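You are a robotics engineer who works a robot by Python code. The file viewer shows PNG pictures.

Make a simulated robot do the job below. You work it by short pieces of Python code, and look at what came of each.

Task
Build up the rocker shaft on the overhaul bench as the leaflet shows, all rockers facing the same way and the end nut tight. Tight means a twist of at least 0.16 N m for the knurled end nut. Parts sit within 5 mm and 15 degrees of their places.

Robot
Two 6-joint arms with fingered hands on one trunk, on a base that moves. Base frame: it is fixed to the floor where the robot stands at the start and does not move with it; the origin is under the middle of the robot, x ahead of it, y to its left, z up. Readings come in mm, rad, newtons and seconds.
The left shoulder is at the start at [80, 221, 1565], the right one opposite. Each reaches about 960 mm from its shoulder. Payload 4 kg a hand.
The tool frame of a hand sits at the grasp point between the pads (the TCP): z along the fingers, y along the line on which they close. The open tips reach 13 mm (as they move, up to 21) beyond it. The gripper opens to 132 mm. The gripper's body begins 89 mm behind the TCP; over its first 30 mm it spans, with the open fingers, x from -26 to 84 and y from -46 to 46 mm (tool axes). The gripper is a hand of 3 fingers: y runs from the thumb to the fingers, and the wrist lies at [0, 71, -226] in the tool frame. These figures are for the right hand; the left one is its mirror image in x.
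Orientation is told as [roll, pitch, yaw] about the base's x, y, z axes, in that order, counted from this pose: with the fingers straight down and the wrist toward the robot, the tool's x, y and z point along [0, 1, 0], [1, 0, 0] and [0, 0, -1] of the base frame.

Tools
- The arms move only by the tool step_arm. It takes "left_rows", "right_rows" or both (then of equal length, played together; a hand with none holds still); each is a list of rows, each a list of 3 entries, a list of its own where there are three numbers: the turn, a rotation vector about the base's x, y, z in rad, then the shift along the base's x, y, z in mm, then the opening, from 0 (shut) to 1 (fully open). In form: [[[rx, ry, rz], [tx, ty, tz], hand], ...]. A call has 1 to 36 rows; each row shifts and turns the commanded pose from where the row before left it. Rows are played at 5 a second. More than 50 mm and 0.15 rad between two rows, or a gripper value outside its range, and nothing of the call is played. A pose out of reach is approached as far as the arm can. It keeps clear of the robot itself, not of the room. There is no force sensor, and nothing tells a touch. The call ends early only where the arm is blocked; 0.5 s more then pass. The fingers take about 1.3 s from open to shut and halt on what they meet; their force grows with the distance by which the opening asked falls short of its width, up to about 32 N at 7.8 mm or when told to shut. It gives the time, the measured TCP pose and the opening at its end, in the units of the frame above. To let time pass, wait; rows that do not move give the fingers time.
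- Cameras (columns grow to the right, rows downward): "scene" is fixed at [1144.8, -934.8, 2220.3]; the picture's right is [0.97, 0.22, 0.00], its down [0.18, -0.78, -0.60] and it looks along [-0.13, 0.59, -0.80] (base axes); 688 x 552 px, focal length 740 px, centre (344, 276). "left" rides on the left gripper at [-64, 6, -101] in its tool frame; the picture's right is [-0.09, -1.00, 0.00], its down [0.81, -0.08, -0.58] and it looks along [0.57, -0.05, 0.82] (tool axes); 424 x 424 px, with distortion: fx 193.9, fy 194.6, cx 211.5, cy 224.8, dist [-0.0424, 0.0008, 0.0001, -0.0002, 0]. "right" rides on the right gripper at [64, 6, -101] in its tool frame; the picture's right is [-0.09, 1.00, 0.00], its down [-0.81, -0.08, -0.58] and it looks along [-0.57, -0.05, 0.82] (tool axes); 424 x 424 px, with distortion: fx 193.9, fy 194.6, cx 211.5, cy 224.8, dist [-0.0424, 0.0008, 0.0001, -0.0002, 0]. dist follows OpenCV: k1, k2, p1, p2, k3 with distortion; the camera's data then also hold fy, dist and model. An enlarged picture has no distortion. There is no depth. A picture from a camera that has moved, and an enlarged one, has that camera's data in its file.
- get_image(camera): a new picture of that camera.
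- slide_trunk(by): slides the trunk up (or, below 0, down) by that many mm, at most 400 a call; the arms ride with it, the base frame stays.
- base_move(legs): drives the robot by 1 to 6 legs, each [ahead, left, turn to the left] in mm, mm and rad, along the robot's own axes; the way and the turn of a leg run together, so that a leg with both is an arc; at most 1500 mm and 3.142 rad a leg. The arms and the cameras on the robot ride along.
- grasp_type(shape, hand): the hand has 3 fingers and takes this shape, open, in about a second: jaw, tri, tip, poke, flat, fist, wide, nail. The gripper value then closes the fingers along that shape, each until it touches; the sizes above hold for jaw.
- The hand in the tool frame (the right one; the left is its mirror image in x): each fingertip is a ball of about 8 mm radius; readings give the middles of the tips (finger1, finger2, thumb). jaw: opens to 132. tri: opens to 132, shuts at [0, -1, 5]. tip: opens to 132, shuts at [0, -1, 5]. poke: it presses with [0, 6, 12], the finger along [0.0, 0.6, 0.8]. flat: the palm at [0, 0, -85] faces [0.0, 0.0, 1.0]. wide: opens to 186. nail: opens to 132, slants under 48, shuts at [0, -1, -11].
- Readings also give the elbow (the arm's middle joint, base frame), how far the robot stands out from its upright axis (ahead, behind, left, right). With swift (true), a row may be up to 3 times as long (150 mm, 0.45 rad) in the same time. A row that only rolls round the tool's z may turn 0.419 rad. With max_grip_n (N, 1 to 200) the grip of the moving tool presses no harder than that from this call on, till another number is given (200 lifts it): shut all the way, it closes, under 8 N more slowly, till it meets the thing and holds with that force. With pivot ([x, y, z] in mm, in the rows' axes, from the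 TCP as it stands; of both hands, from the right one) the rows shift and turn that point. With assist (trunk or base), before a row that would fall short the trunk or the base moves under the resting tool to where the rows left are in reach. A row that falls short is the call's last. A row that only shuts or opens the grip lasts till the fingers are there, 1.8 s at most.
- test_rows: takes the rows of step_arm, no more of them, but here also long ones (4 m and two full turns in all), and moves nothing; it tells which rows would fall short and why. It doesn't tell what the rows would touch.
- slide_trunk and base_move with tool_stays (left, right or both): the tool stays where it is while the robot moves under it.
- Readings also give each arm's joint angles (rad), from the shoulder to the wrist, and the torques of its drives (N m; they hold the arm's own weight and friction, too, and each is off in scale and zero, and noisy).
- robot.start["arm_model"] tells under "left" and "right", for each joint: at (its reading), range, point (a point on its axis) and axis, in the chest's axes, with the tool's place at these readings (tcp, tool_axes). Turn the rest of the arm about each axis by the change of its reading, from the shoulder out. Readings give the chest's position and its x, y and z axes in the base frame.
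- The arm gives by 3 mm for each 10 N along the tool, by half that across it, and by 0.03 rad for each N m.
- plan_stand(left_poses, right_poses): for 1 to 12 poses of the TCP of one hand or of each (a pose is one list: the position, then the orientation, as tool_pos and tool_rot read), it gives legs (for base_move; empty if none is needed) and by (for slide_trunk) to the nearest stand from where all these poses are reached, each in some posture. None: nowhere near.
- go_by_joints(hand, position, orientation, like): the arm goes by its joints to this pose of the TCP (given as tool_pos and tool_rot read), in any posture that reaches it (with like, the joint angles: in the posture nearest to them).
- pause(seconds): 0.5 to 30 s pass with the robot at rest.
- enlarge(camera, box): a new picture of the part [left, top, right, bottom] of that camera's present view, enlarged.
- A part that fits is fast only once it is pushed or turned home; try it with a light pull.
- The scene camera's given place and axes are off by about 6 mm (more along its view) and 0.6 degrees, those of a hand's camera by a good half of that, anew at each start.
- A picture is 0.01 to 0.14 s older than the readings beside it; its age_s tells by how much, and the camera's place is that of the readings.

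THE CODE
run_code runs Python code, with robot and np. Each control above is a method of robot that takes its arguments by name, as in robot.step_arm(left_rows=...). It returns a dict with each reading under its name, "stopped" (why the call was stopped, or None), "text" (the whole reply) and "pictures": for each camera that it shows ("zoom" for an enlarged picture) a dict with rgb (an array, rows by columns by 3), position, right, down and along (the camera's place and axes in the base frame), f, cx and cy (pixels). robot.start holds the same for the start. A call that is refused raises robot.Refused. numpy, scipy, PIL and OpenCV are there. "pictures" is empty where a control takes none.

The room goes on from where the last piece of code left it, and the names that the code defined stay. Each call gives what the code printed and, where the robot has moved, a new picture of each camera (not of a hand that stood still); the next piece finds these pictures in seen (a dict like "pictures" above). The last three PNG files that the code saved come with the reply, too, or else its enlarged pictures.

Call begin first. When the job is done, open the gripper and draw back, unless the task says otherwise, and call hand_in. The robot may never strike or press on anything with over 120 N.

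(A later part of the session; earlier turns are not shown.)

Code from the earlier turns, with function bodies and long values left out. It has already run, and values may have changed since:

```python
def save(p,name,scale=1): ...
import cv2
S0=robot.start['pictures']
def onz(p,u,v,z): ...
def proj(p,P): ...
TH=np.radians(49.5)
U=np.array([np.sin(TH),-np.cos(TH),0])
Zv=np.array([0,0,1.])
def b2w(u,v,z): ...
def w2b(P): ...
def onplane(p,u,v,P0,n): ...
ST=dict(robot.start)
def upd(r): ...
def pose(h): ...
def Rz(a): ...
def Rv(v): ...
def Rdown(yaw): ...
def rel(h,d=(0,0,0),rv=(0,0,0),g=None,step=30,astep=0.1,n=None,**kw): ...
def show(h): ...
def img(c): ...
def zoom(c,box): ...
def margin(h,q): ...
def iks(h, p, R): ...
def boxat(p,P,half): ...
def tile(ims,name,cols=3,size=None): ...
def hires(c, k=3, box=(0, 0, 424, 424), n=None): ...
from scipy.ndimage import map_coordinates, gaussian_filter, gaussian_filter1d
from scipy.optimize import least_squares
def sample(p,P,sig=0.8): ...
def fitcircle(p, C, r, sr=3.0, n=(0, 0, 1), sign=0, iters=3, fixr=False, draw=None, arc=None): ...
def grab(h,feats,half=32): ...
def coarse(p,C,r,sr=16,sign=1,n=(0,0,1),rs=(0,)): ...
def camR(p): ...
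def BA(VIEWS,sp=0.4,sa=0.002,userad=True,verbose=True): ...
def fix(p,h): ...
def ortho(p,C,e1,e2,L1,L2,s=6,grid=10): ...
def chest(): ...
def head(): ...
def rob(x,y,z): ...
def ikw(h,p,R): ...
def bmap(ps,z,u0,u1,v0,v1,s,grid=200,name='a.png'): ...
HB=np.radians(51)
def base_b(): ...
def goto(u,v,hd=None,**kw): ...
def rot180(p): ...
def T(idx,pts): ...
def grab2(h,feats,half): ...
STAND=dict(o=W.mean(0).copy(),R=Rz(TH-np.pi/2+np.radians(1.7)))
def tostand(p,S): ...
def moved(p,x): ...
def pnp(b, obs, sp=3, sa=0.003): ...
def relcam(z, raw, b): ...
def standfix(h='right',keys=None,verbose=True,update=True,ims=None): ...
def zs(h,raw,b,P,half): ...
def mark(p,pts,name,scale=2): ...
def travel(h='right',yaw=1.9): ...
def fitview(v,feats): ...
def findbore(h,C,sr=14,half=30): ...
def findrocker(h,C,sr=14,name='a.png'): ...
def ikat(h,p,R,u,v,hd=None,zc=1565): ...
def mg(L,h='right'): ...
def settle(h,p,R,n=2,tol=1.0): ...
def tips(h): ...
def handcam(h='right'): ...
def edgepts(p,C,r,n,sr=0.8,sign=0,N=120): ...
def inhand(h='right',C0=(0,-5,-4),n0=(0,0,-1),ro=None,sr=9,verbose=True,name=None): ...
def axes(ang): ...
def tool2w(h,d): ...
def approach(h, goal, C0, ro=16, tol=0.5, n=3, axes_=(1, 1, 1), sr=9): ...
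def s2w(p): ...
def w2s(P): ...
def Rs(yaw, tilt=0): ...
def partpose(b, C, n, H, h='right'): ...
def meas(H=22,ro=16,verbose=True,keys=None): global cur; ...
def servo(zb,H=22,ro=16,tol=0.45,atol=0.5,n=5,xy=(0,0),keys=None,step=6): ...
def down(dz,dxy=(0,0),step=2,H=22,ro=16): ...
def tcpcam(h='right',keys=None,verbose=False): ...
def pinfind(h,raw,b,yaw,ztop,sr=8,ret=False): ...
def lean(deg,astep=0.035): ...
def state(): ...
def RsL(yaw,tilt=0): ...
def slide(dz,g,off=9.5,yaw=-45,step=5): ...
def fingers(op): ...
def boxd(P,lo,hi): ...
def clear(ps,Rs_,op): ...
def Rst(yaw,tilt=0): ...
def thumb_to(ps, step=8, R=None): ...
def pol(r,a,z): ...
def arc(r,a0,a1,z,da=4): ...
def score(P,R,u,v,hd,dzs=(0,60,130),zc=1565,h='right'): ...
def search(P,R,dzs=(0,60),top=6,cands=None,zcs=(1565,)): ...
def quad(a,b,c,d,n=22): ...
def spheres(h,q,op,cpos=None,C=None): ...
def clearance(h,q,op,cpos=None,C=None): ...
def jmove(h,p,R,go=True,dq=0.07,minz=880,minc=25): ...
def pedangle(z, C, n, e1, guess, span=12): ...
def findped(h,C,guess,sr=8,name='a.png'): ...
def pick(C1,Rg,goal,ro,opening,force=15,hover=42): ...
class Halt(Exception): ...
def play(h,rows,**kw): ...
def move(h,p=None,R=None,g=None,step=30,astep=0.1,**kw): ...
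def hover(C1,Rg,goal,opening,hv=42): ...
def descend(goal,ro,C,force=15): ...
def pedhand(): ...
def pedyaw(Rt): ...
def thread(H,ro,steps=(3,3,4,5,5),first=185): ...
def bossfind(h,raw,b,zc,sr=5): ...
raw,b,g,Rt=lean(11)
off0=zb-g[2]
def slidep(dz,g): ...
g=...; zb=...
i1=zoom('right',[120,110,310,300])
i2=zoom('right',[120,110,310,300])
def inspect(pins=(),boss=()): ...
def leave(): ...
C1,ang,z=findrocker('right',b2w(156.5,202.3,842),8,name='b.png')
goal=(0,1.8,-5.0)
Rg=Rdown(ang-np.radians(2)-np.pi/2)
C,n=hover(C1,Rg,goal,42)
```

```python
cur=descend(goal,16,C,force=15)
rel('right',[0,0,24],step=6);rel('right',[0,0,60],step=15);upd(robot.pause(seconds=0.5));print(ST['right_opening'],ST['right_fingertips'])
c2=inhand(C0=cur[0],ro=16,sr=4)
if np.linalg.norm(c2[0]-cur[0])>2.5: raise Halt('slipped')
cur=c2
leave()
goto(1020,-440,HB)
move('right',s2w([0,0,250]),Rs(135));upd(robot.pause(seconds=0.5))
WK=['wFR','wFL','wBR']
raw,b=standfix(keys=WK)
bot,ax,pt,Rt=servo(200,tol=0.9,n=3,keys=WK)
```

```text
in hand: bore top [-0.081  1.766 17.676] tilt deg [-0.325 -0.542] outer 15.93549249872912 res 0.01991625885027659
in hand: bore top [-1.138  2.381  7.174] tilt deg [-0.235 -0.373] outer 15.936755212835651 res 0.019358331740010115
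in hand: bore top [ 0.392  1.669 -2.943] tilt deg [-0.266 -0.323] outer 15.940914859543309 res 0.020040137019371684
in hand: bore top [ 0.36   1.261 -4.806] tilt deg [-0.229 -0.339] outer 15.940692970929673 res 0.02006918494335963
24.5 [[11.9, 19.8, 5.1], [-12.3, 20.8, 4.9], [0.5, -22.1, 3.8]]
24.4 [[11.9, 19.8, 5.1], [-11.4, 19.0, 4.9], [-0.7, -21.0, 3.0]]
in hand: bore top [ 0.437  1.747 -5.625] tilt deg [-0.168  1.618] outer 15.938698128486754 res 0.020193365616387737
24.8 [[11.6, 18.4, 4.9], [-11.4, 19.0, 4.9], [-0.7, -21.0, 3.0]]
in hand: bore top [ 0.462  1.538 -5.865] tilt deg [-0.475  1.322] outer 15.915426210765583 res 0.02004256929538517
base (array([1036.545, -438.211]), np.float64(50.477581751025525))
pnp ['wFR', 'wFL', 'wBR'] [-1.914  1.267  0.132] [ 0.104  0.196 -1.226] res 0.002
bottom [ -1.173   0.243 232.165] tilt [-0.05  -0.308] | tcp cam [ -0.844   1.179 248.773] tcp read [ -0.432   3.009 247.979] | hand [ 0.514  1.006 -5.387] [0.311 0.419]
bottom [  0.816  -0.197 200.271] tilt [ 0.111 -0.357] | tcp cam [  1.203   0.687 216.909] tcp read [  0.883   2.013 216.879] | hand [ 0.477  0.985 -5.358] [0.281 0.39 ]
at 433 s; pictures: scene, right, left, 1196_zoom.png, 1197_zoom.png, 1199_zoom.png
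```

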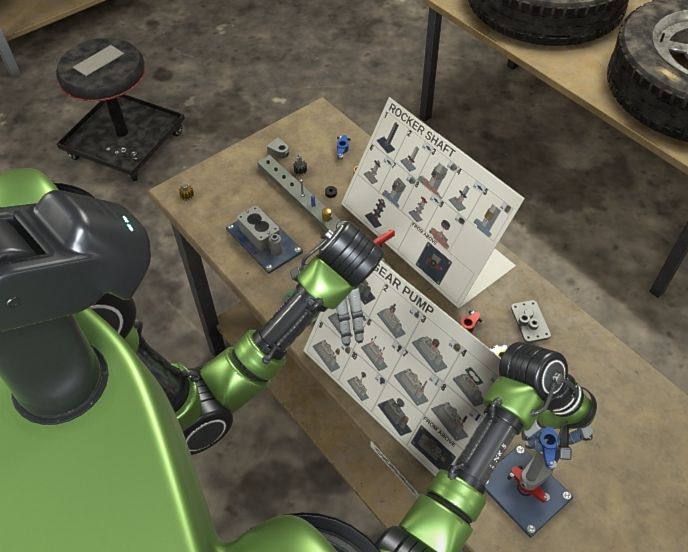

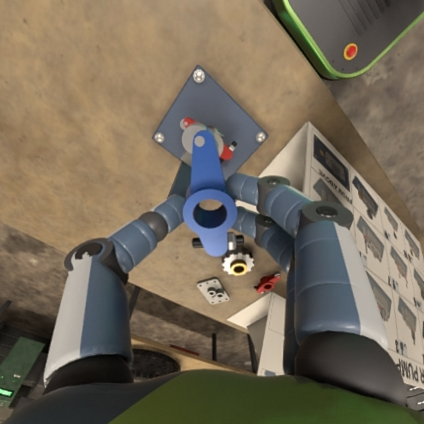

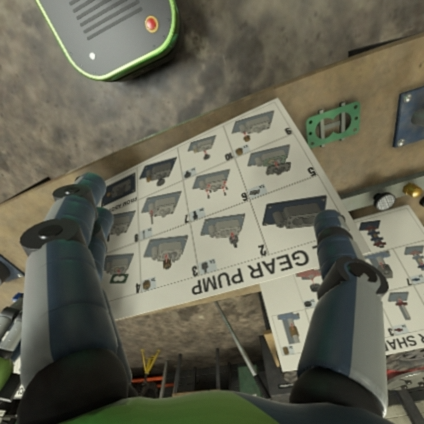

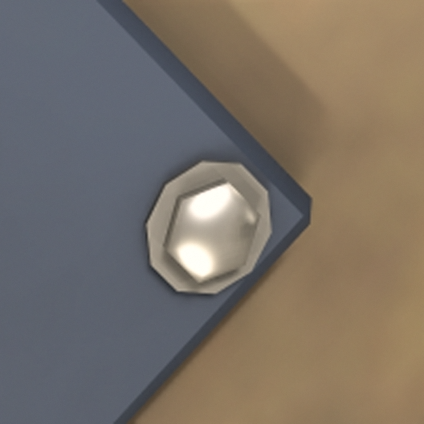

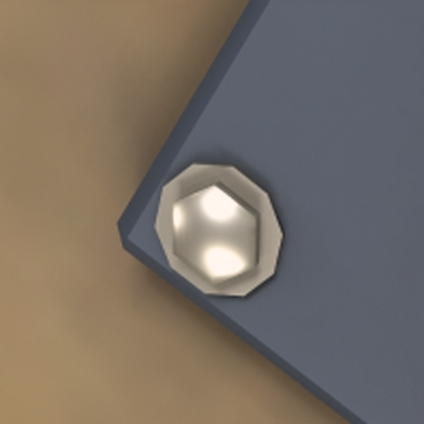

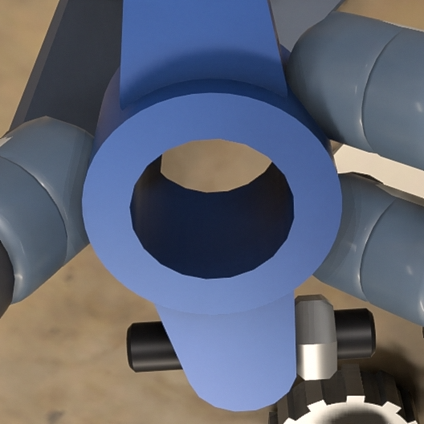

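```python
bot,ax,pt,Rt=thread(22,16,steps=(3,3,4,5,6))
GP=np.array([0.3,cur[0][1],5.3])
rel('right',[0,0,-20],step=4);upd(robot.pause(seconds=0.5))
rel('right',g=0,max_grip_n=11,n=2)
raw,b,g,Rt=state();pinfind('right',raw,b,-45,g[2]+10.5)
for d in(12,11,11):
    raw,b,g,Rt=lean(d);y,zt=pinfind('right',raw,b,-45,g[2]+10)
    if abs(zt-g[2]-10)>3.5: raise Halt('slip')
save(zoom('right',[120,110,310,300]),'a.png',2)
```

```text
bottom [  0.805  -0.212 200.286] tilt [ 0.118 -0.355] | tcp cam [  1.192   0.676 216.919] tcp read [  0.883   2.013 216.879] | hand [ 0.48   0.985 -5.363] [0.285 0.38 ]
bottom [ -0.353   1.01  184.473] tilt [-0.064 -0.21 ] | tcp cam [ -0.005   1.924 201.145] tcp read [ -0.15    2.979 201.279] | hand [ 0.449  0.981 -5.325] [0.166 0.356]
bottom [ -0.129  -0.983 184.365] tilt [-0.395  0.109] | tcp cam [  0.127   0.02  201.041] tcp read [ -0.239   0.855 201.379] | hand [ 0.449  0.981 -5.316] [0.224 0.362]
bottom [  0.534   0.994 185.268] tilt [-0.036 -0.188] | tcp cam [  0.883   1.922 201.927] tcp read [  1.113   3.482 202.679] | hand [ 0.463  0.982 -5.337] [0.212 0.368]
bottom [ -0.843  -0.439 184.961] tilt [-0.106 -0.081] | tcp cam [ -0.515   0.522 201.616] tcp read [  0.573   1.122 202.279] | hand [ 0.466  0.984 -5.339] [0.226 0.386]
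bottom [  0.382  -0.359 181.233] tilt [-0.059 -0.189] | tcp cam [  0.738   0.553 197.924] tcp read [  1.43    1.811 198.579] | hand [ 0.442  0.984 -5.304] [0.209 0.407]
bottom [  0.323  -0.324 179.185] tilt [ 0.154 -0.446] | tcp cam [  0.721   0.505 195.853] tcp read [  0.588   1.263 195.279] | hand [ 0.479  0.969 -5.326] [0.512 0.456]
bottom [  0.086  -0.34  174.542] tilt [ 0.136 -0.686] | tcp cam [  0.47    0.35  191.212] tcp read [ -0.943   1.571 191.479] | hand [ 0.45   0.928 -5.324] [0.673 0.603]
bottom [ -0.033  -0.097 169.484] tilt [-0.079 -0.342] | tcp cam [  0.283   0.663 186.148] tcp read [  1.008   1.857 186.479] | hand [ 0.404  0.898 -5.331] [0.363 0.542]
bottom [  0.172  -0.135 164.271] tilt [-0.018 -0.17 ] | tcp cam [  0.5     0.669 180.924] tcp read [ -0.32    2.073 180.579] | hand [ 0.392  0.879 -5.342] [0.234 0.436]
grip centre [ -0.032  -0.474 155.769] read [  0.607   0.502 154.783] lean 0.3 y axis [-0.709 -0.705  0.004] open 23.8 [[11.6, 18.4, 4.9], [-11.4, 19.0, 4.9], [0.4, -21.0, 4.3]]
pin: yaw -45.4 top z 165.6 | at given z: yaw -45.5 r 40.0 | size 2.48 fit 1.00
grip centre [ -0.279  -0.409 155.896] read [ -0.658   0.262 156.538] lean 12.0 y axis [-0.708 -0.707  0.006] open 24.6 [[11.6, 18.4, 4.9], [-11.4, 19.0, 4.9], [0.8, -22.7, 3.7]]
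pin: yaw -45.1 top z 164.7 | at given z: yaw -45.3 r 40.5 | size 2.48 fit 1.00
grip centre [ -0.158  -0.498 155.532] read [  0.832  -0.645 155.581] lean 22.6 y axis [-0.709 -0.705  0.009] open 24.6 [[11.6, 18.4, 4.9], [-12.3, 19.7, 6.7], [0.8, -22.7, 3.7]]
pin: yaw -45.1 top z 164.7 | at given z: yaw -45.2 r 40.6 | size 2.49 fit 1.00
grip centre [ -0.183  -0.556 155.589] read [ -1.505   1.466 156.207] lean 33.5 y axis [-0.707 -0.707  0.007] open 25.8 [[11.6, 18.4, 4.9], [-12.2, 18.9, 5.5], [0.8, -22.7, 3.7]]
pin: yaw -44.8 top z 164.8 | at given z: yaw -45.1 r 41.0 | size 2.52 fit 1.00
at 454 s; pictures: scene, right, a.png
```

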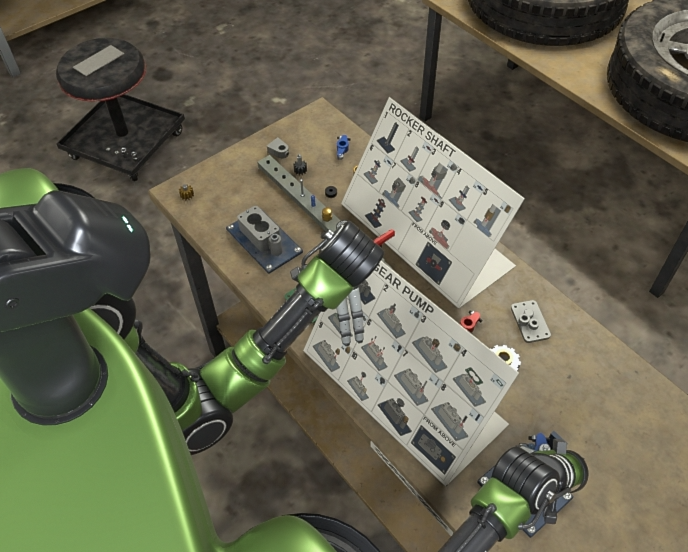

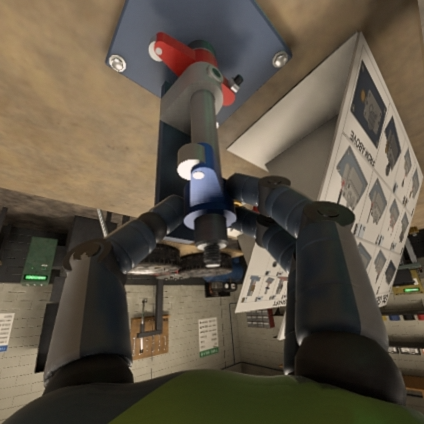

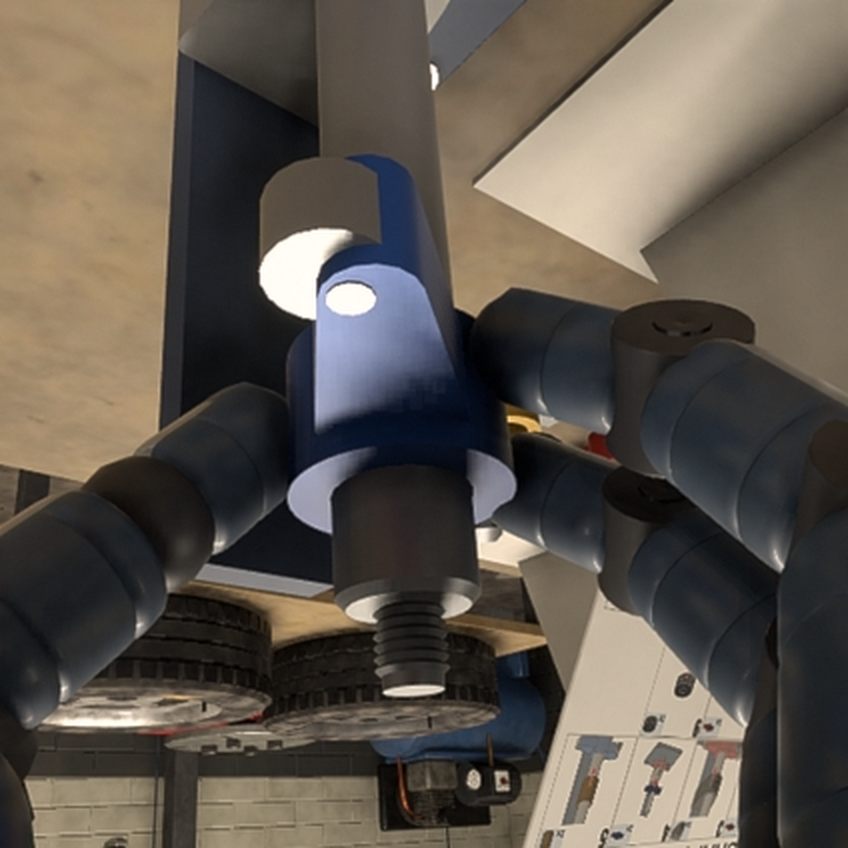

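```python
for dz in(30,35):
    g,zt=slide(dz,g)
    if abs(zt-g[2]-9.5)>3: raise Halt('slip')
rel('right',[0,0,-(zt-82)],step=3);upd(robot.pause(seconds=0.5))
i1=zoom('right',[120,110,310,300])
rel('right',g=0.29);upd(robot.pause(seconds=0.5));print(ST['right_opening'])
i2=zoom('right',[120,110,310,300])
rel('right',tool2w('right',[0,0,-50]),step=8)
rel('right',g=0.16)
thumb_to(pol(36,-85,108),R=Rs(135,34));upd(robot.pause(seconds=0.5))
raw,b,g,Rt=state();pinfind('right',raw,b,-45,80)
tile([i1,i2],'a.png',2)
```

```text
grip centre [  0.002  -0.618 124.756] read [ -0.973   1.123 125.707] lean 33.6 y axis [-0.706 -0.708  0.009] open 25.8 [[11.6, 18.4, 4.9], [-12.2, 18.9, 5.5], [0.8, -22.7, 3.7]]
pin: yaw -44.2 top z 134.1 | at given z: yaw -44.2 r 40.2 | size 2.53 fit 1.00
grip centre [ 0.247 -0.461 91.175] read [-0.519  1.361 91.907] lean 33.6 y axis [-0.705 -0.709  0.01 ] open 25.9 [[11.6, 18.4, 4.9], [-12.2, 18.9, 5.5], [0.8, -22.7, 3.7]]
pin: yaw -44.0 top z 100.5 | at given z: yaw -44.1 r 40.1 | size 2.53 fit 1.00
38.0
grip centre [-11.473 -52.067 105.361] read [-12.928 -50.161 106.308] lean 33.9 y axis [-0.706 -0.708  0.002] open 21.3 [[12.2, 17.7, 5.4], [-12.8, 18.2, 4.5], [-0.2, -19.3, 4.2]]
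pin: yaw -45.9 top z 80.5 | at given z: yaw -45.5 r 39.4 | size 2.53 fit 1.00
at 469 s; pictures: scene, right, a.png
```

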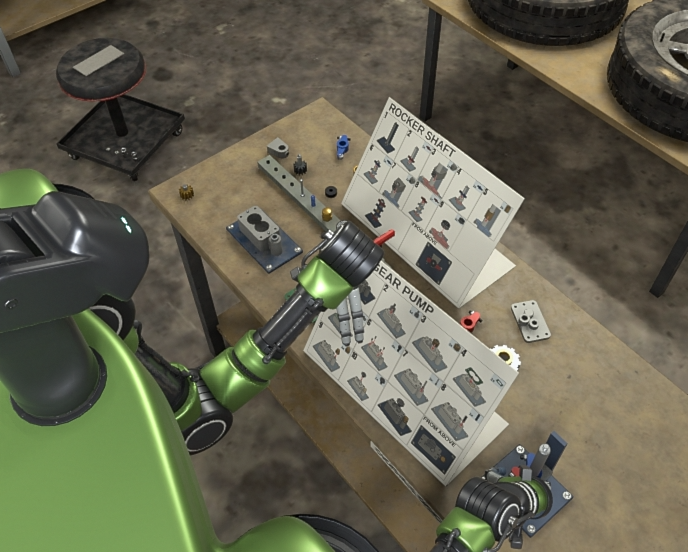

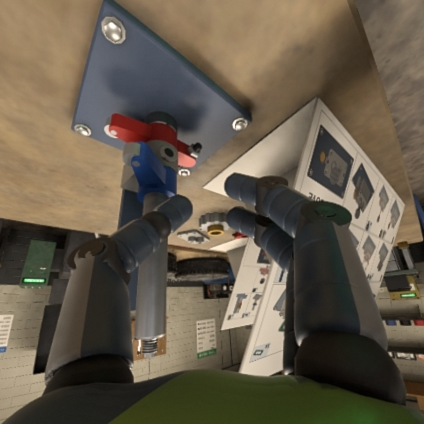

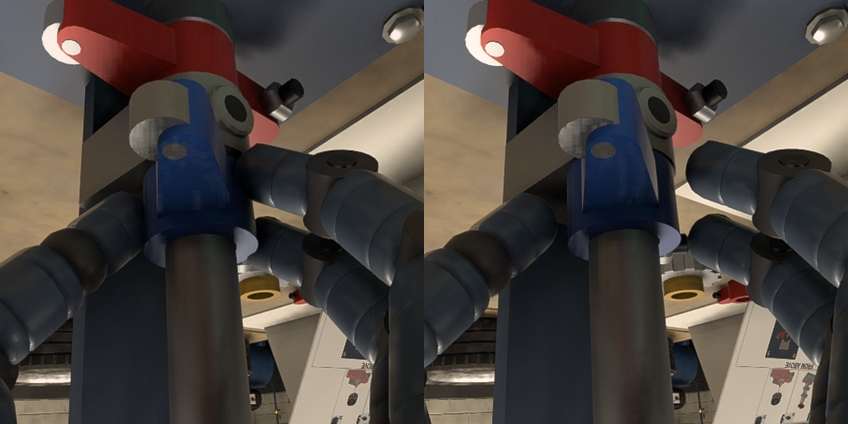

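```python
raw,b=standfix()
thumb_to(pol(35,-88,71),step=6)
arc(35,-88,-42,71)
arc(35,-42,-32.5,71,da=2.5)
rel('right',STAND['R']@np.array([0,-12,0.]),step=6)
rel('right',STAND['R']@np.array([10,-25,70.]),step=15)
z=inspect([34,80],[46]);save(dict(rgb=rot180(z)),'a.png',2)
```

```text
pnp ['wFR', 'wFL'] [ 1.659 -0.335  0.691] [ 0.001  0.588 -1.233] res 0.005
pnp ['wFR', 'wFL', 'wBR', 'stud'] [-2.299 -2.424 -1.014] [-0.191 -0.871 -2.159] res 0.012
pin: yaw 3.3 top z 33.7 | at given z: yaw 3.1 r 39.9 | size 2.46 fit 1.00
pin: yaw -6.0 top z 80.8 | at given z: yaw -5.4 r 39.8 | size 2.44 fit 1.00
boss [  1.436 -19.8    47.651] 4.44 0.8333333333333334
at 482 s; pictures: scene, right, a.png
```

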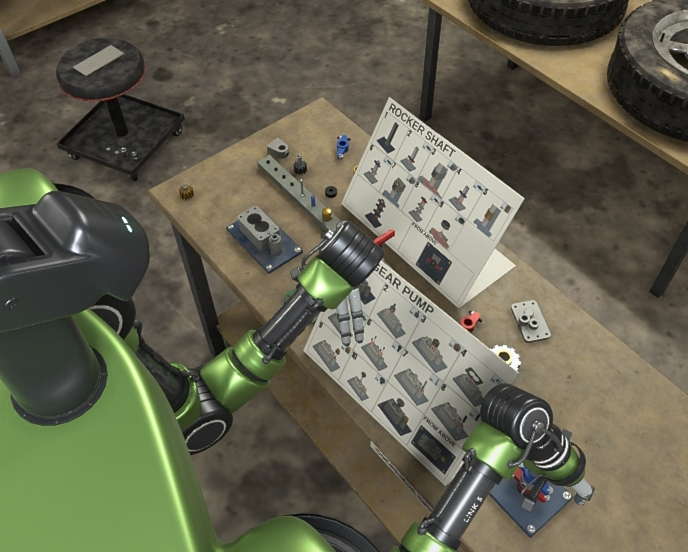

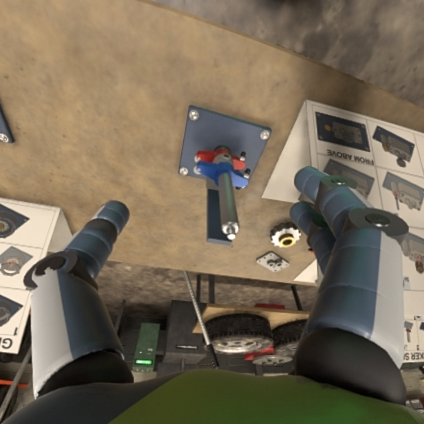

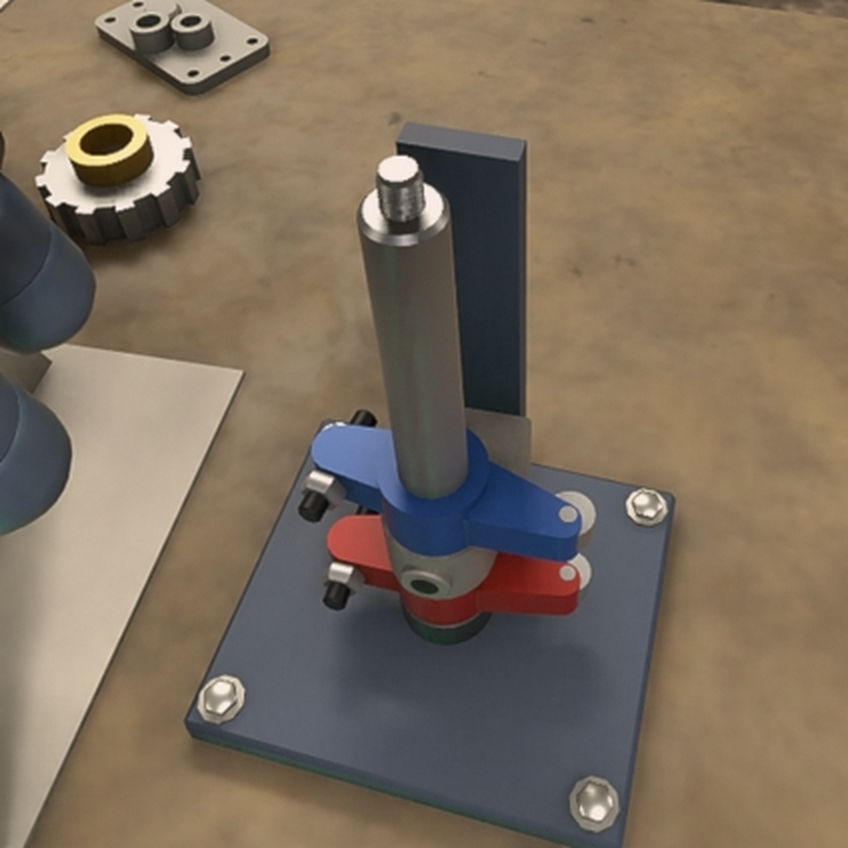

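```python
def nudge(ztip,a_end,a_start=-60):
    rel('right',g=0.16)
    thumb_to(pol(60,-65,max(ztip+60,200)),step=20,R=Rs(135,34))
    thumb_to(pol(48,a_start,ztip+2),step=15)
    thumb_to(pol(35,a_start+8,ztip),step=6);upd(robot.pause(seconds=0.5))
    arc(35,a_start+8,a_end,ztip,da=2.5)
    rel('right',STAND['R']@np.array([0,-12,0.]),step=6)
    rel('right',STAND['R']@np.array([10,-25,70.]),step=15)
nudge(71,-31.5)
z=inspect([34,80],[46]);save(dict(rgb=rot180(z)),'a.png',2)
```

```text
pnp ['wFR', 'wFL', 'wBR', 'stud'] [0.344 0.889 1.663] [-0.91  -0.131 -1.396] res 0.012
pin: yaw 2.9 top z 34.3 | at given z: yaw 3.1 r 39.9 | size 2.44 fit 1.00
pin: yaw 0.6 top z 81.4 | at given z: yaw 1.8 r 39.8 | size 2.43 fit 1.00
boss [  1.362 -19.8    47.741] 4.37 0.9583333333333334
at 498 s; pictures: scene, right, a.png
```

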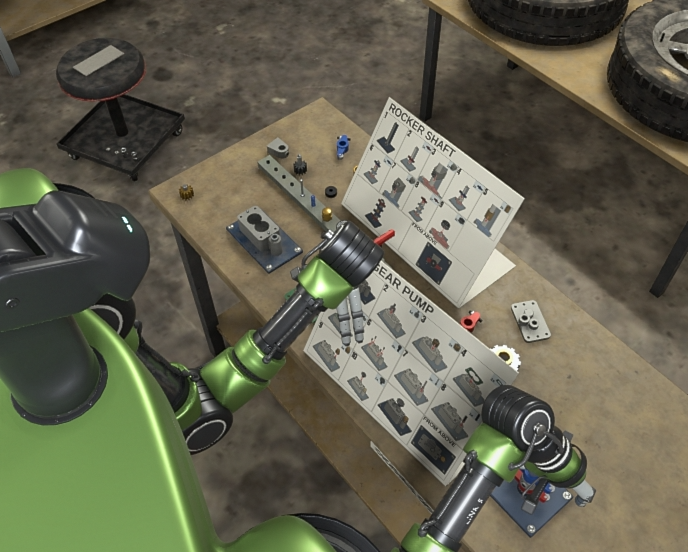

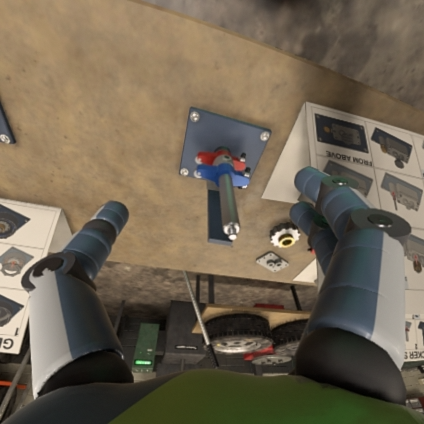

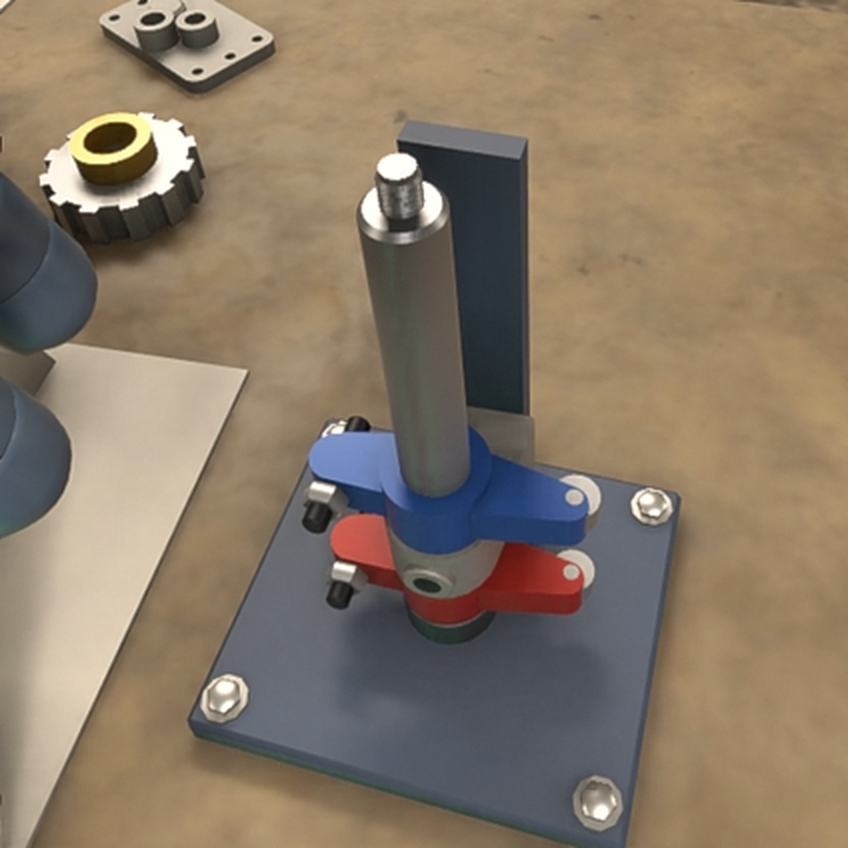

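```python
leave()
def Rb(yaw,tilt=0): return Rdown(TH+np.radians(yaw))@Rv([0,-np.radians(tilt),0])
def evalpose(P,R,u,v,hd,op=42,dzs=(0,50),zc=1565):
    hd=HB+np.radians(hd);c=b2w(u,v,zc)+Rz(hd)@[2,0,0];out=[]
    for dz in dzs:
        L=ikat('right',P+[0,0,dz],R,u,v,hd,zc)
        if not L: return None
        out.append((min(margin('right',L[0]),L[0][3]-0.3),clearance('right',L[0],op,c,Rz(hd))[0]))
    return np.round(np.min(out,0),2).tolist()
for u,v,hd in[(-400,560,-90),(-400,650,-90),(-370,600,-90),(-400,450,-70),(-400,300,-60)]:
    print(u,v,hd)
    print('  spacer',[(y,t,evalpose(b2w(294,454,846),Rb(y,t),u,v,hd)) for y,t in[(0,0),(0,15),(0,25),(20,15),(20,25),(40,25)]])
    print('  blue2',evalpose(b2w(181,484,837),Rb(130),u,v,hd),'pedA',evalpose(b2w(90,343,838),Rb(200),u,v,hd),evalpose(b2w(90,343,838),Rb(20),u,v,hd),'nut',[(y,evalpose(b2w(286,363,834),Rb(y),u,v,hd)) for y in(0,30,60,90)])
print([w2b(onz(S0['scene'],a,b_,z)) for a,b_,z in[(184,120,90),(135,170,90),(180,133,0),(137,180,0),(145,66,450),(122,95,450)]])
```

```text
-400 560 -90
  spacer [(0, 0, None), (0, 15, None), (0, 25, None), (20, 15, None), (20, 25, None), (40, 25, [-0.04, 7.62])]
  blue2 [0.54, 95.31] pedA [0.25, 171.35] [0.64, 197.7] nut [(0, None), (30, None), (60, None), (90, None)]
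-400 650 -90
  spacer [(0, 0, None), (0, 15, None), (0, 25, None), (20, 15, None), (20, 25, [0.08, 20.61]), (40, 25, [0.21, 7.62])]
  blue2 [0.66, 95.31] pedA [0.16, 171.36] [0.78, 197.71] nut [(0, None), (30, None), (60, None), (90, None)]
-370 600 -90
  spacer [(0, 0, None), (0, 15, None), (0, 25, None), (20, 15, [0.02, 12.73]), (20, 25, [0.35, 20.61]), (40, 25, [0.44, 7.62])]
  blue2 [0.62, 95.31] pedA [0.17, 171.35] [0.69, 197.7] nut [(0, None), (30, None), (60, [0.02, 23.23]), (90, [-0.08, 7.73])]
-400 450 -70
  spacer [(0, 0, None), (0, 15, None), (0, 25, None), (20, 15, [0.05, 12.72]), (20, 25, [0.36, 20.61]), (40, 25, [0.51, 7.62])]
  blue2 [0.26, 95.31] pedA [0.31, 171.35] [0.48, 197.7] nut [(0, None), (30, None), (60, [0.36, 23.23]), (90, [0.16, 7.73])]
-400 300 -60
  spacer [(0, 0, None), (0, 15, None), (0, 25, None), (20, 15, None), (20, 25, None), (40, 25, [0.22, 7.63])]
  blue2 [-0.13, 95.31] pedA [0.53, 171.34] [0.28, 197.71] nut [(0, None), (30, None), (60, [0.13, 23.24]), (90, [0.41, 7.73])]
[array([-1002.038,   520.513,    90.   ]), array([-854.794,  212.809,   90.   ]), array([-1037.741,   502.817,     0.   ]), array([-890.941,  218.001,    0.   ]), array([-960.183,  398.454,  450.   ]), array([-857.565,  251.048,  450.   ])]
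at 501 s; pictures: scene, right
```

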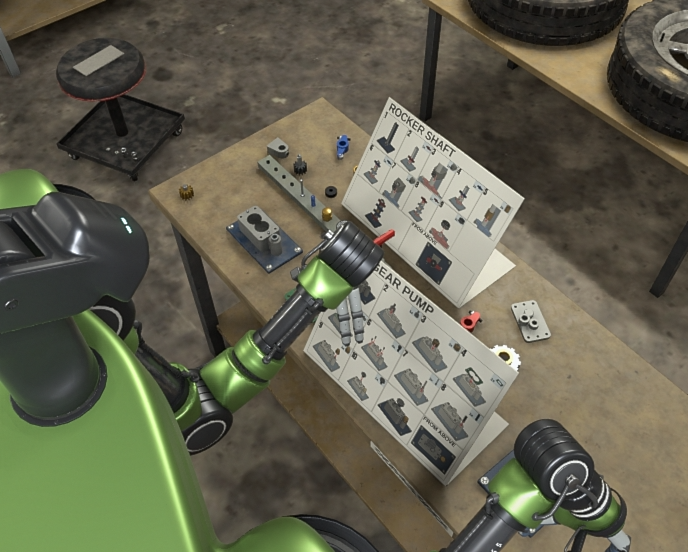

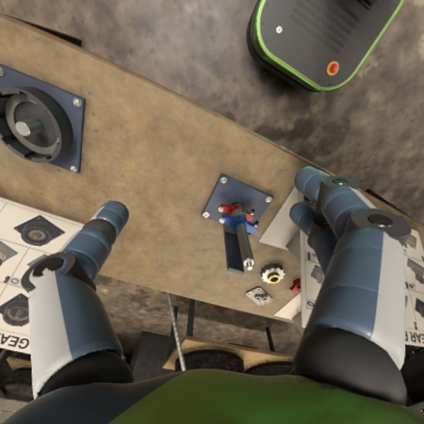

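```python
for u,v,hd in[(-380,560,-80),(-380,630,-90),(-400,450,-70)]:
  for zc in(1500,1430):
    print(u,v,hd,zc,[(y,t,evalpose(b2w(294,454,846),Rb(y,t),u,v,hd,zc=zc)) for y,t in[(0,10),(0,15),(0,20),(10,15),(10,20),(20,20)]])
```

```text
-380 560 -80 1500 [(0, 10, [0.42, 0.3]), (0, 15, [0.46, 11.29]), (0, 20, [0.5, 22.74]), (10, 15, [0.57, 11.79]), (10, 20, [0.62, 22.73]), (20, 20, [0.75, 19.55])]
-380 560 -80 1430 [(0, 10, [0.26, 0.29]), (0, 15, [0.31, 11.29]), (0, 20, [0.35, 22.74]), (10, 15, [0.41, 11.79]), (10, 20, [0.47, 22.73]), (20, 20, [0.59, 19.55])]
-380 630 -90 1500 [(0, 10, [0.25, 0.29]), (0, 15, [0.41, 11.31]), (0, 20, [0.52, 22.75]), (10, 15, [0.52, 11.79]), (10, 20, [0.61, 22.73]), (20, 20, [0.68, 19.55])]
-380 630 -90 1430 [(0, 10, [0.37, 0.29]), (0, 15, [0.41, 11.29]), (0, 20, [0.46, 22.74]), (10, 15, [0.51, 11.79]), (10, 20, [0.57, 22.73]), (20, 20, [0.69, 19.56])]
-400 450 -70 1500 [(0, 10, [0.28, 0.29]), (0, 15, [0.39, 11.29]), (0, 20, [0.42, 22.74]), (10, 15, [0.49, 11.79]), (10, 20, [0.53, 22.73]), (20, 20, [0.65, 19.55])]
-400 450 -70 1430 [(0, 10, [0.19, 0.29]), (0, 15, [0.23, 11.29]), (0, 20, [0.27, 22.74]), (10, 15, [0.33, 11.79]), (10, 20, [0.38, 22.73]), (20, 20, [0.49, 19.55])]
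at 501 s; pictures: none, as the robot has not moved
```

```python
def toleftend(v,hd,u=-390):
    goto(300,-400,HB);goto(-150,-372);goto(-415,-330);goto(-415,v,HB+np.radians(hd))
    if abs(u+415)>5: goto(u,v)
def fromleftend(u,v):
    b=base_b()[0];goto(-415,b[1],HB);goto(-410,-335);goto(-150,-375);goto(300,-400,HB);goto(u,v,HB)
toleftend(560,-80)
rel('right',g=0.32)
upd(robot.slide_trunk(by=-65));show('right');show('left')
R=Rb(10,20)
jmove('right',b2w(250,450,930),R);upd(robot.pause(seconds=0.5))
```

```text
base (array([ 305.392, -406.84 ]), np.float64(50.935947987130184))
base (array([-148.474, -371.546]), np.float64(51.2224268846956))
base (array([-410.849, -327.49 ]), np.float64(51.16513110518252))
base (array([-412.972,  570.217]), np.float64(-28.533298197515))
base (array([-386.164,  561.156]), np.float64(-28.246819299949586))
right w [ 724.7  464.2 1073.8] b [ 145.369  400.588 1073.8  ] rpy [-0.001, -0.002, 1.599] open 42.7 q [-0.04, 0.086, 0.0, 2.103, -0.618, -1.772, -2.313] chest [423.3, 930.1, 1502.9]
left w [ 974.6  925.4 1079.1] b [  35.869  913.584 1079.1  ] rpy [0.003, 0.0, -2.491] open 131.8 q [-0.073, 0.106, 0.0, 2.093, -0.675, -1.841, -2.231] chest [423.3, 930.1, 1502.9]
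jmove rows 15 clear leaflet 68 stand 888 lowest 913 q1 [-0.12  0.19  0.    1.49 -0.75 -1.49 -1.3 ]
at 529 s; pictures: scene, right, left
```

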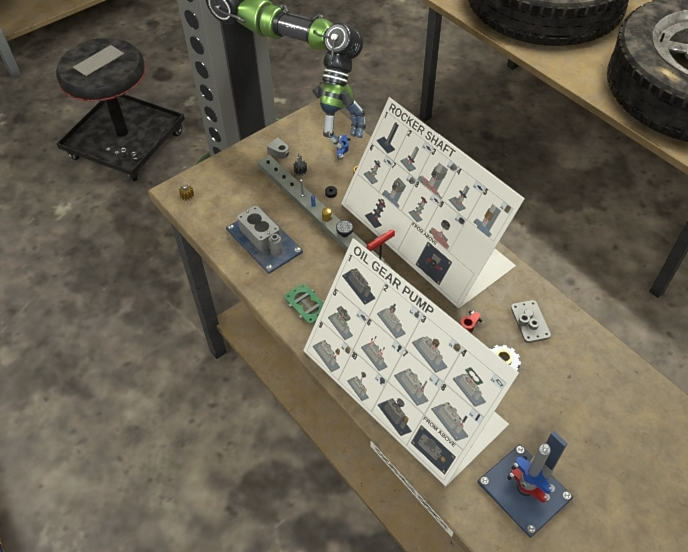

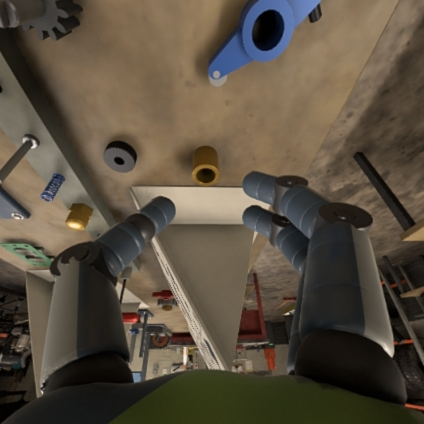

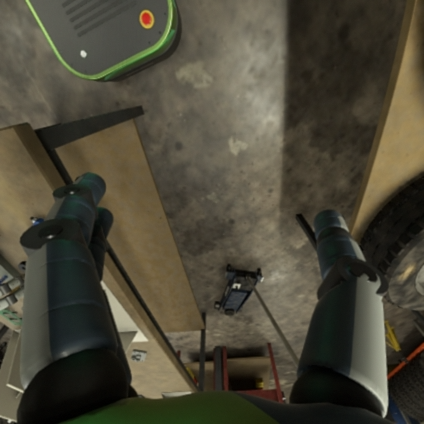

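```python
raw=img('right');b=fix(raw,'right')
print('leaflet corner',w2b(onz(b,131,187,820)),w2b(onz(b,240,188,820)),'edge',[w2b(onplane(b,*q,b2w(335,367,820),np.cross(b2w(755,378,820)-b2w(335,367,820),b2w(330,508,1092)-b2w(335,367,820)))) for q in[(165,255),(207,368)]])
z=relcam(zoom('right',boxat(b,b2w(292,454,842),32)),raw,b)
for zt in(852,854,856):
    C,r=coarse(z,b2w(294,454,zt),10,10,rs=(-.4,0,.4));C,r,rms,fr=fitcircle(z,C,r,1.0,sign=1)
    C2,r2,rms2,fr2=fitcircle(z,C,13.7,1.0);print(w2b(C),r,rms,fr,w2b(C2),r2,rms2,fr2)
    if zt==854: Cs=C
vd=b['position']-Cs;vd[2]=0;vd/=np.linalg.norm(vd)
tile([z,ortho(z,Cs-[0,0,17],np.cross(Zv,vd),Zv,22,40,6,2)],'a.png',2)
```

```text
leaflet corner [343.879 357.83  820.   ] [338.359 499.819 820.   ] edge [array([427.419, 397.945, 874.976]), array([1034.971,  499.045, 1039.156])]
[292.766 450.888 852.   ] 9.996019938647116 0.09105308055394606 0.9722222222222222 [292.776 450.874 852.   ] 13.883473182647823 0.15296311542107133 1.0
[291.025 450.745 854.   ] 9.86381495641275 0.08772018086062373 0.9722222222222222 [291.037 450.727 854.   ] 13.704656776564496 0.14990023641790884 1.0
[289.281 450.604 856.   ] 9.735802861764228 0.09965167703421475 0.9861111111111112 [289.295 450.581 856.   ] 13.521732031207424 0.14824406049493716 1.0
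at 529 s; pictures: a.png
```

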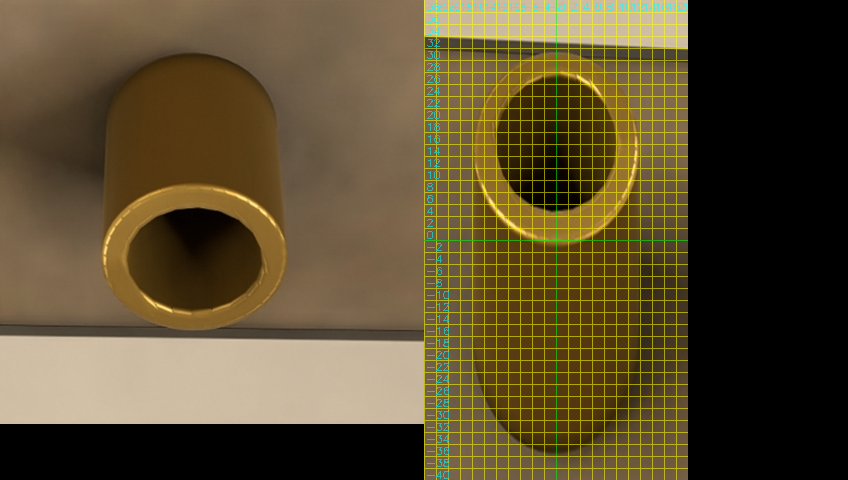

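```python
SP=dict(ri=10.08,ro=14.0,H=32.0)
def spacer_model(C,n,o,sp):
    # outline points and their outward normals; C top centre, n up
    w=o-C;w=w-n*(w@n);D=np.linalg.norm(w);w/=D;s=np.cross(n,w);P=[];N=[];K=[]
    for t in np.linspace(0,2*np.pi,48,endpoint=False):
        d=np.cos(t)*w+np.sin(t)*s;P.append(C+sp['ri']*d);N.append(d);K.append(0)
    for t in np.linspace(np.pi*0.6,np.pi*1.4,24):
        d=np.cos(t)*w+np.sin(t)*s;P.append(C+(sp['ro']-0.3)*d);N.append(d);K.append(1)
    a=np.arccos(sp['ro']/D)
    for sg in(1,-1):
        d=np.cos(a)*w+sg*np.sin(a)*s
        for k in np.linspace(2,sp['H']-2,30): P.append(C+sp['ro']*d-k*n);N.append(d);K.append(2)
    for t in np.linspace(-a*0.9,a*0.9,36):
        d=np.cos(t)*w+np.sin(t)*s;P.append(C+(sp['ro']-0.2)*d-sp['H']*n);N.append(d);K.append(3)
    return np.array(P),np.array(N),np.array(K)
def fitspacer(z,C,n,free=False,draw=None):
    o=z['position'];im=gaussian_filter(np.asarray(z['rgb']).astype(float),(1,1,0));sp=dict(SP)
    ch=np.log(im[...,0]+12)-np.log(im[...,2]+12);lum=np.log(im.sum(-1)+30);px=z['f']/((C-o)@z['along'])
    for it,sr in enumerate((1.8,1.2,0.7,0.5)):
        P,N,K=spacer_model(C,n,o,sp);uv=proj(z,P);u2=proj(z,P+0.1*N)
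        T=np.where((K==2)[:,None],n,np.cross(n,N));tt=proj(z,P+0.1*T)-uv;nn=np.c_[-tt[:,1],tt[:,0]];nn/=np.linalg.norm(nn,axis=1)[:,None]
        nn*=np.sign(((u2-uv)*nn).sum(1))[:,None];k=np.arange(-sr*px,sr*px,0.25);Q=uv[:,None,:]+k[None,:,None]*nn[:,None,:]
        gc=gaussian_filter1d(map_coordinates(ch,[Q[...,1],Q[...,0]],order=1,mode='nearest'),3,axis=1,order=1,mode='nearest')
        gl=gaussian_filter1d(map_coordinates(lum,[Q[...,1],Q[...,0]],order=1,mode='nearest'),3,axis=1,order=1,mode='nearest')
        g=np.where((K==0)[:,None],gl,-gc);j=g.argmax(1);ok=(g.max(1)>0.006)&(j>0)&(j<len(k)-1);E=uv+k[j][:,None]*nn
        e1=np.cross(n,[0,1,0]);e1/=np.linalg.norm(e1);e2=np.cross(n,e1)
        def un(x):
            m=n+x[3]*e1+x[4]*e2;s2=dict(sp)
            if free: m=n;s2['ro']+=x[3];s2['H']+=x[4]
            return C+x[:3],m/np.linalg.norm(m),s2
        def res(x):
            c,m,s2=un(x);return ((proj(z,spacer_model(c,m,o,s2)[0])-E)*nn).sum(1)[ok]/px
        s=least_squares(res,np.zeros(5),loss='cauchy',f_scale=0.15,diff_step=None);C,n,sp=un(s.x)
    if draw is not None:
        for q,r_ in zip(E[ok],s.fun): cv2.circle(draw,(int(q[0]),int(q[1])),1,(0,255,0) if abs(r_)<0.2 else (255,0,0),-1)
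    return C,n,sp,[int((np.abs(s.fun[K[ok]==i])<0.2).sum()) for i in range(4)]
d=np.asarray(z['rgb']).copy()
C0s=onz(z,*proj(z,Cs),851.2)
C1,_,sp,cnt=fitspacer(z,C0s,Zv,free=True,draw=d);print(w2b(C1),sp,cnt)
SP.update(sp);print(fitspacer(z,C1,Zv))
save(dict(rgb=d),'a.png',2)
Rg=Rb(10,25);Gs=C1-[0,0,13]-Rg@np.array([0,1.8,5.8])
for dz in(0,40):
    L=ikw('right',Gs+[0,0,dz],Rg);print(margin('right',L[0]),clearance('right',L[0],40))
for t in(25,30):
    R=Rst(100,t);print(t,clear(np.array([0,0,100])-R@[0,1.8,5.8],R,36))
```

```text
[294.869 451.161 849.727] {'ri': 10.08, 'ro': np.float64(14.07751957579058), 'H': np.float64(32.50677627623556)} [39, 16, 59, 35]
(array([871.204, 405.498, 849.684]), array([-0.003, -0.003,  1.   ]), {'ri': 10.08, 'ro': np.float64(14.07751957579058), 'H': np.float64(32.50677627623556)}, [46, 15, 58, 33])
0.8245498978092909 (np.float64(34.776088496507974), np.float64(846.6649653740584), np.float64(824.0437762302842))
0.7311565601204677 (np.float64(29.26082270140263), np.float64(846.6662401243092), np.float64(864.0431961614838))
25 (np.float64(24.7), np.float64(8.1), np.float64(87.4))
30 (np.float64(25.2), np.float64(7.9), np.float64(86.4))
at 529 s; pictures: a.png
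```

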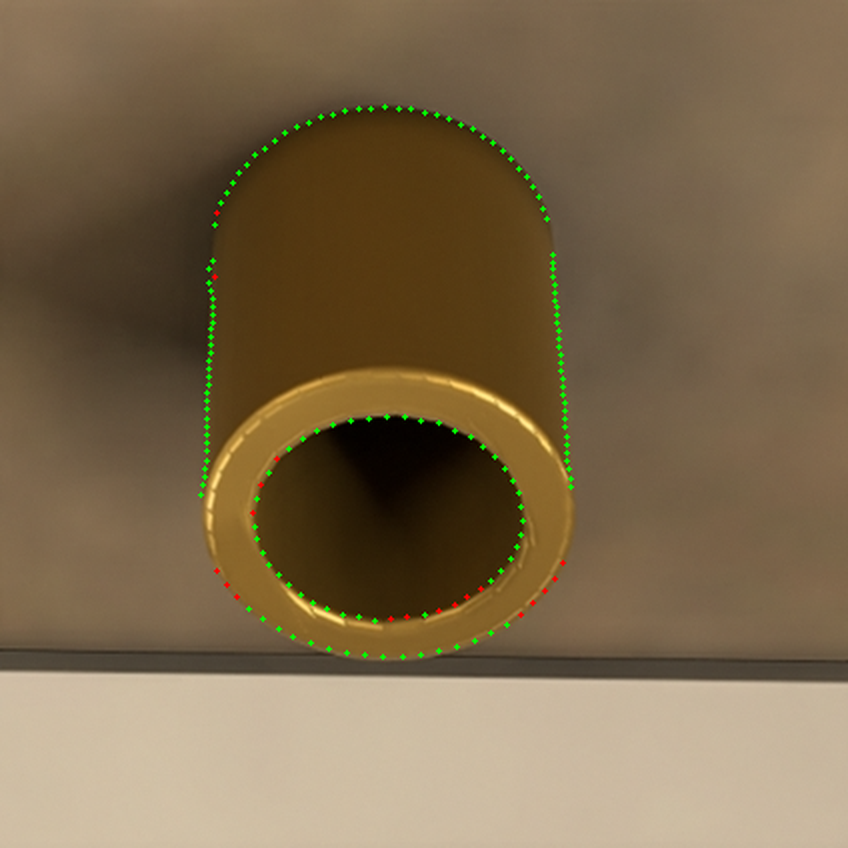

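```python
SP.update(ri=10.03,ro=14.0,H=32.2)
def spacerhand(C0,n0,verbose=True,draw=False,sr=6):
    raw,b=handcam('right');C0=np.array(C0,float);n0=np.array(n0,float)
    z=relcam(zoom('right',boxat(b,C0-n0*14,30)),raw,b)
    C,r=coarse(z,C0,10,sr,n=n0,rs=(-.4,0,.4));C,r,rms,fr=fitcircle(z,C,r,1.0,n=n0,sign=1)
    if abs(r-10)<0.6: C=b['position']+(C-b['position'])*SP['ri']/r
    d=np.asarray(z['rgb']).copy();C,n,_,cnt=fitspacer(z,C,n0,draw=d)
    if verbose: print('spacer top',C,'axis',n,'counts',cnt)
    if draw: save(dict(rgb=d),'a.png',2)
    return C,n
GP=np.array([0,1.8,5.8]);C1=C1+[0,0,1.2]
Gs=C1-[0,0,13]-Rg@GP
move('right',Gs+[0,0,50],Rg,step=12,astep=0.06);upd(robot.pause(seconds=0.5))
nv=Rg.T@Zv;goalS=GP+13*nv;hgt=50
C,n=spacerhand(goalS-hgt*nv,nv)
for hgt2 in(30,18,8,0):
    d=C-(goalS-hgt2*nv)
    if np.linalg.norm(d-nv*(d@nv))>5: raise Halt('lateral')
    rel('right',tool2w('right',d),step=5);upd(robot.pause(seconds=0.5))
    C,n=spacerhand(goalS-hgt2*nv,nv,draw=True);print('  err',C-(goalS-hgt2*nv),'tilt',np.degrees(np.arccos(n@nv)))
    if np.linalg.norm(C-(goalS-hgt2*nv))>3.5: raise Halt('off')
show('right')
```

```text
spacer top [18.518  4.485 38.711] axis [-0.426 -0.001 -0.905] counts [43, 19, 58, 33]
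spacer top [ 6.781  1.512 22.371] axis [-0.427 -0.    -0.904] counts [42, 22, 56, 35]
  err [-0.404 -0.288  1.164] tilt 0.2613627648474724
spacer top [ 1.581  1.266 10.621] axis [-0.427  0.002 -0.904] counts [40, 21, 59, 35]
  err [-0.532 -0.534  0.289] tilt 0.2838599830690921
spacer top [-2.057  1.639  1.498] axis [-0.427  0.001 -0.904] counts [39, 20, 59, 34]
  err [ 0.056 -0.161  0.229] tilt 0.3085088160306502
spacer top [-5.822  1.92  -6.044] axis [-0.427  0.002 -0.904] counts [39, 21, 58, 33]
  err [-0.328  0.12  -0.062] tilt 0.2658840242663961
right w [868.  407.2 842.8] b [291.353 450.31  842.8  ] rpy [-0.438, 0.001, 1.037] open 42.7 q [-0.096, 0.283, 0.0, 1.089, -0.822, -1.192, -1.025] chest [424.9, 929.6, 1501.9]
at 538 s; pictures: scene, right, a.png
```

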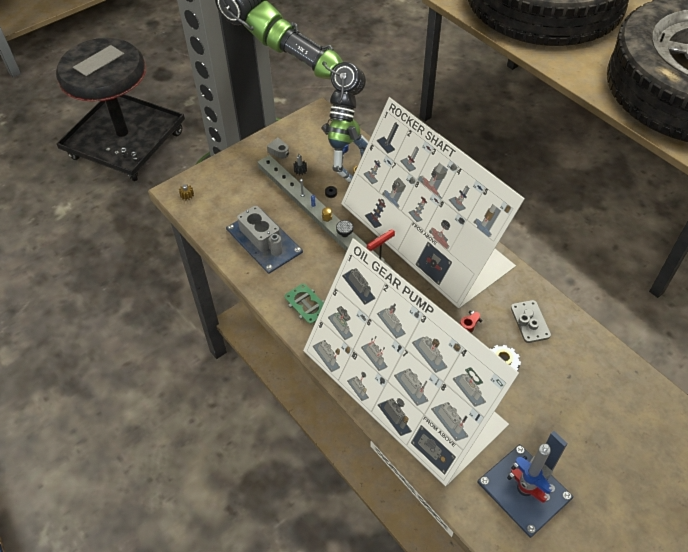

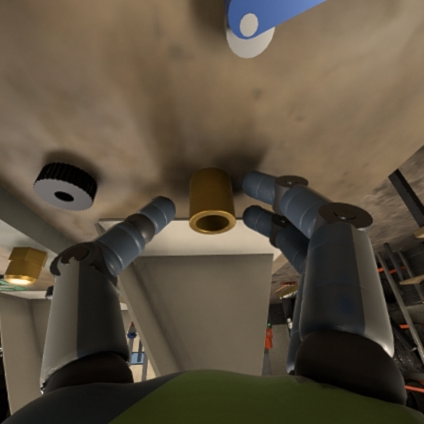

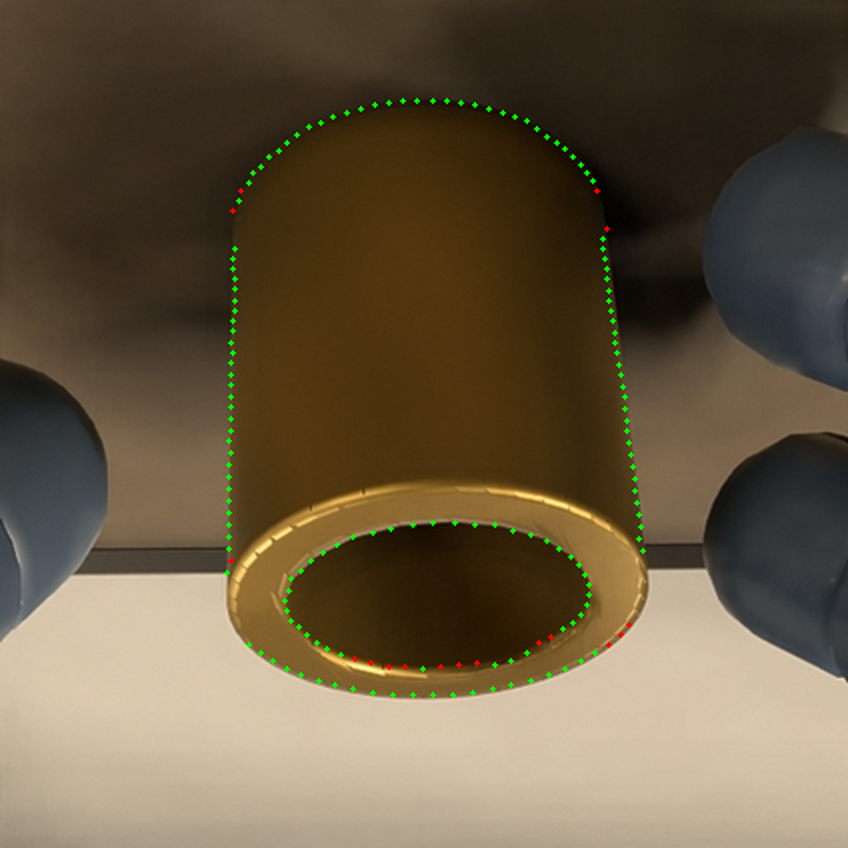

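```python
rel('right',g=0.0,max_grip_n=6);upd(robot.pause(seconds=0.6));print(ST['right_opening'],ST['right_fingertips'])
cur=spacerhand(C,n)
rel('right',g=0.0,max_grip_n=14,n=3);upd(robot.pause(seconds=0.5));print(ST['right_opening'],ST['right_fingertips'])
cur=spacerhand(*cur)
rel('right',[0,0,16],step=5);upd(robot.pause(seconds=0.5))
c2=spacerhand(*cur,draw=True)
if np.linalg.norm(c2[0]-cur[0])>2.5: raise Halt('slipped')
cur=c2
rel('right',-40*U+[0,0,60],step=12);upd(robot.pause(seconds=0.5));cur=spacerhand(*cur,draw=True)
```

```text
21.8 [[11.7, 18.8, 4.4], [-11.8, 18.5, 5.4], [-0.5, -18.9, 4.7]]
spacer top [-5.657  1.399 -6.706] axis [-0.407  0.005 -0.914] counts [41, 22, 32, 34]
21.0 [[12.3, 17.4, 5.3], [-11.8, 18.5, 5.4], [-0.5, -18.2, 3.0]]
spacer top [-5.59   2.024 -6.823] axis [-0.4    0.026 -0.916] counts [42, 21, 29, 34]
spacer top [-5.567  2.046 -6.607] axis [-0.389  0.031 -0.921] counts [38, 21, 30, 34]
spacer top [-5.603  1.982 -6.48 ] axis [-0.389  0.028 -0.921] counts [47, 16, 30, 34]
at 545 s; pictures: scene, right, a.png
```

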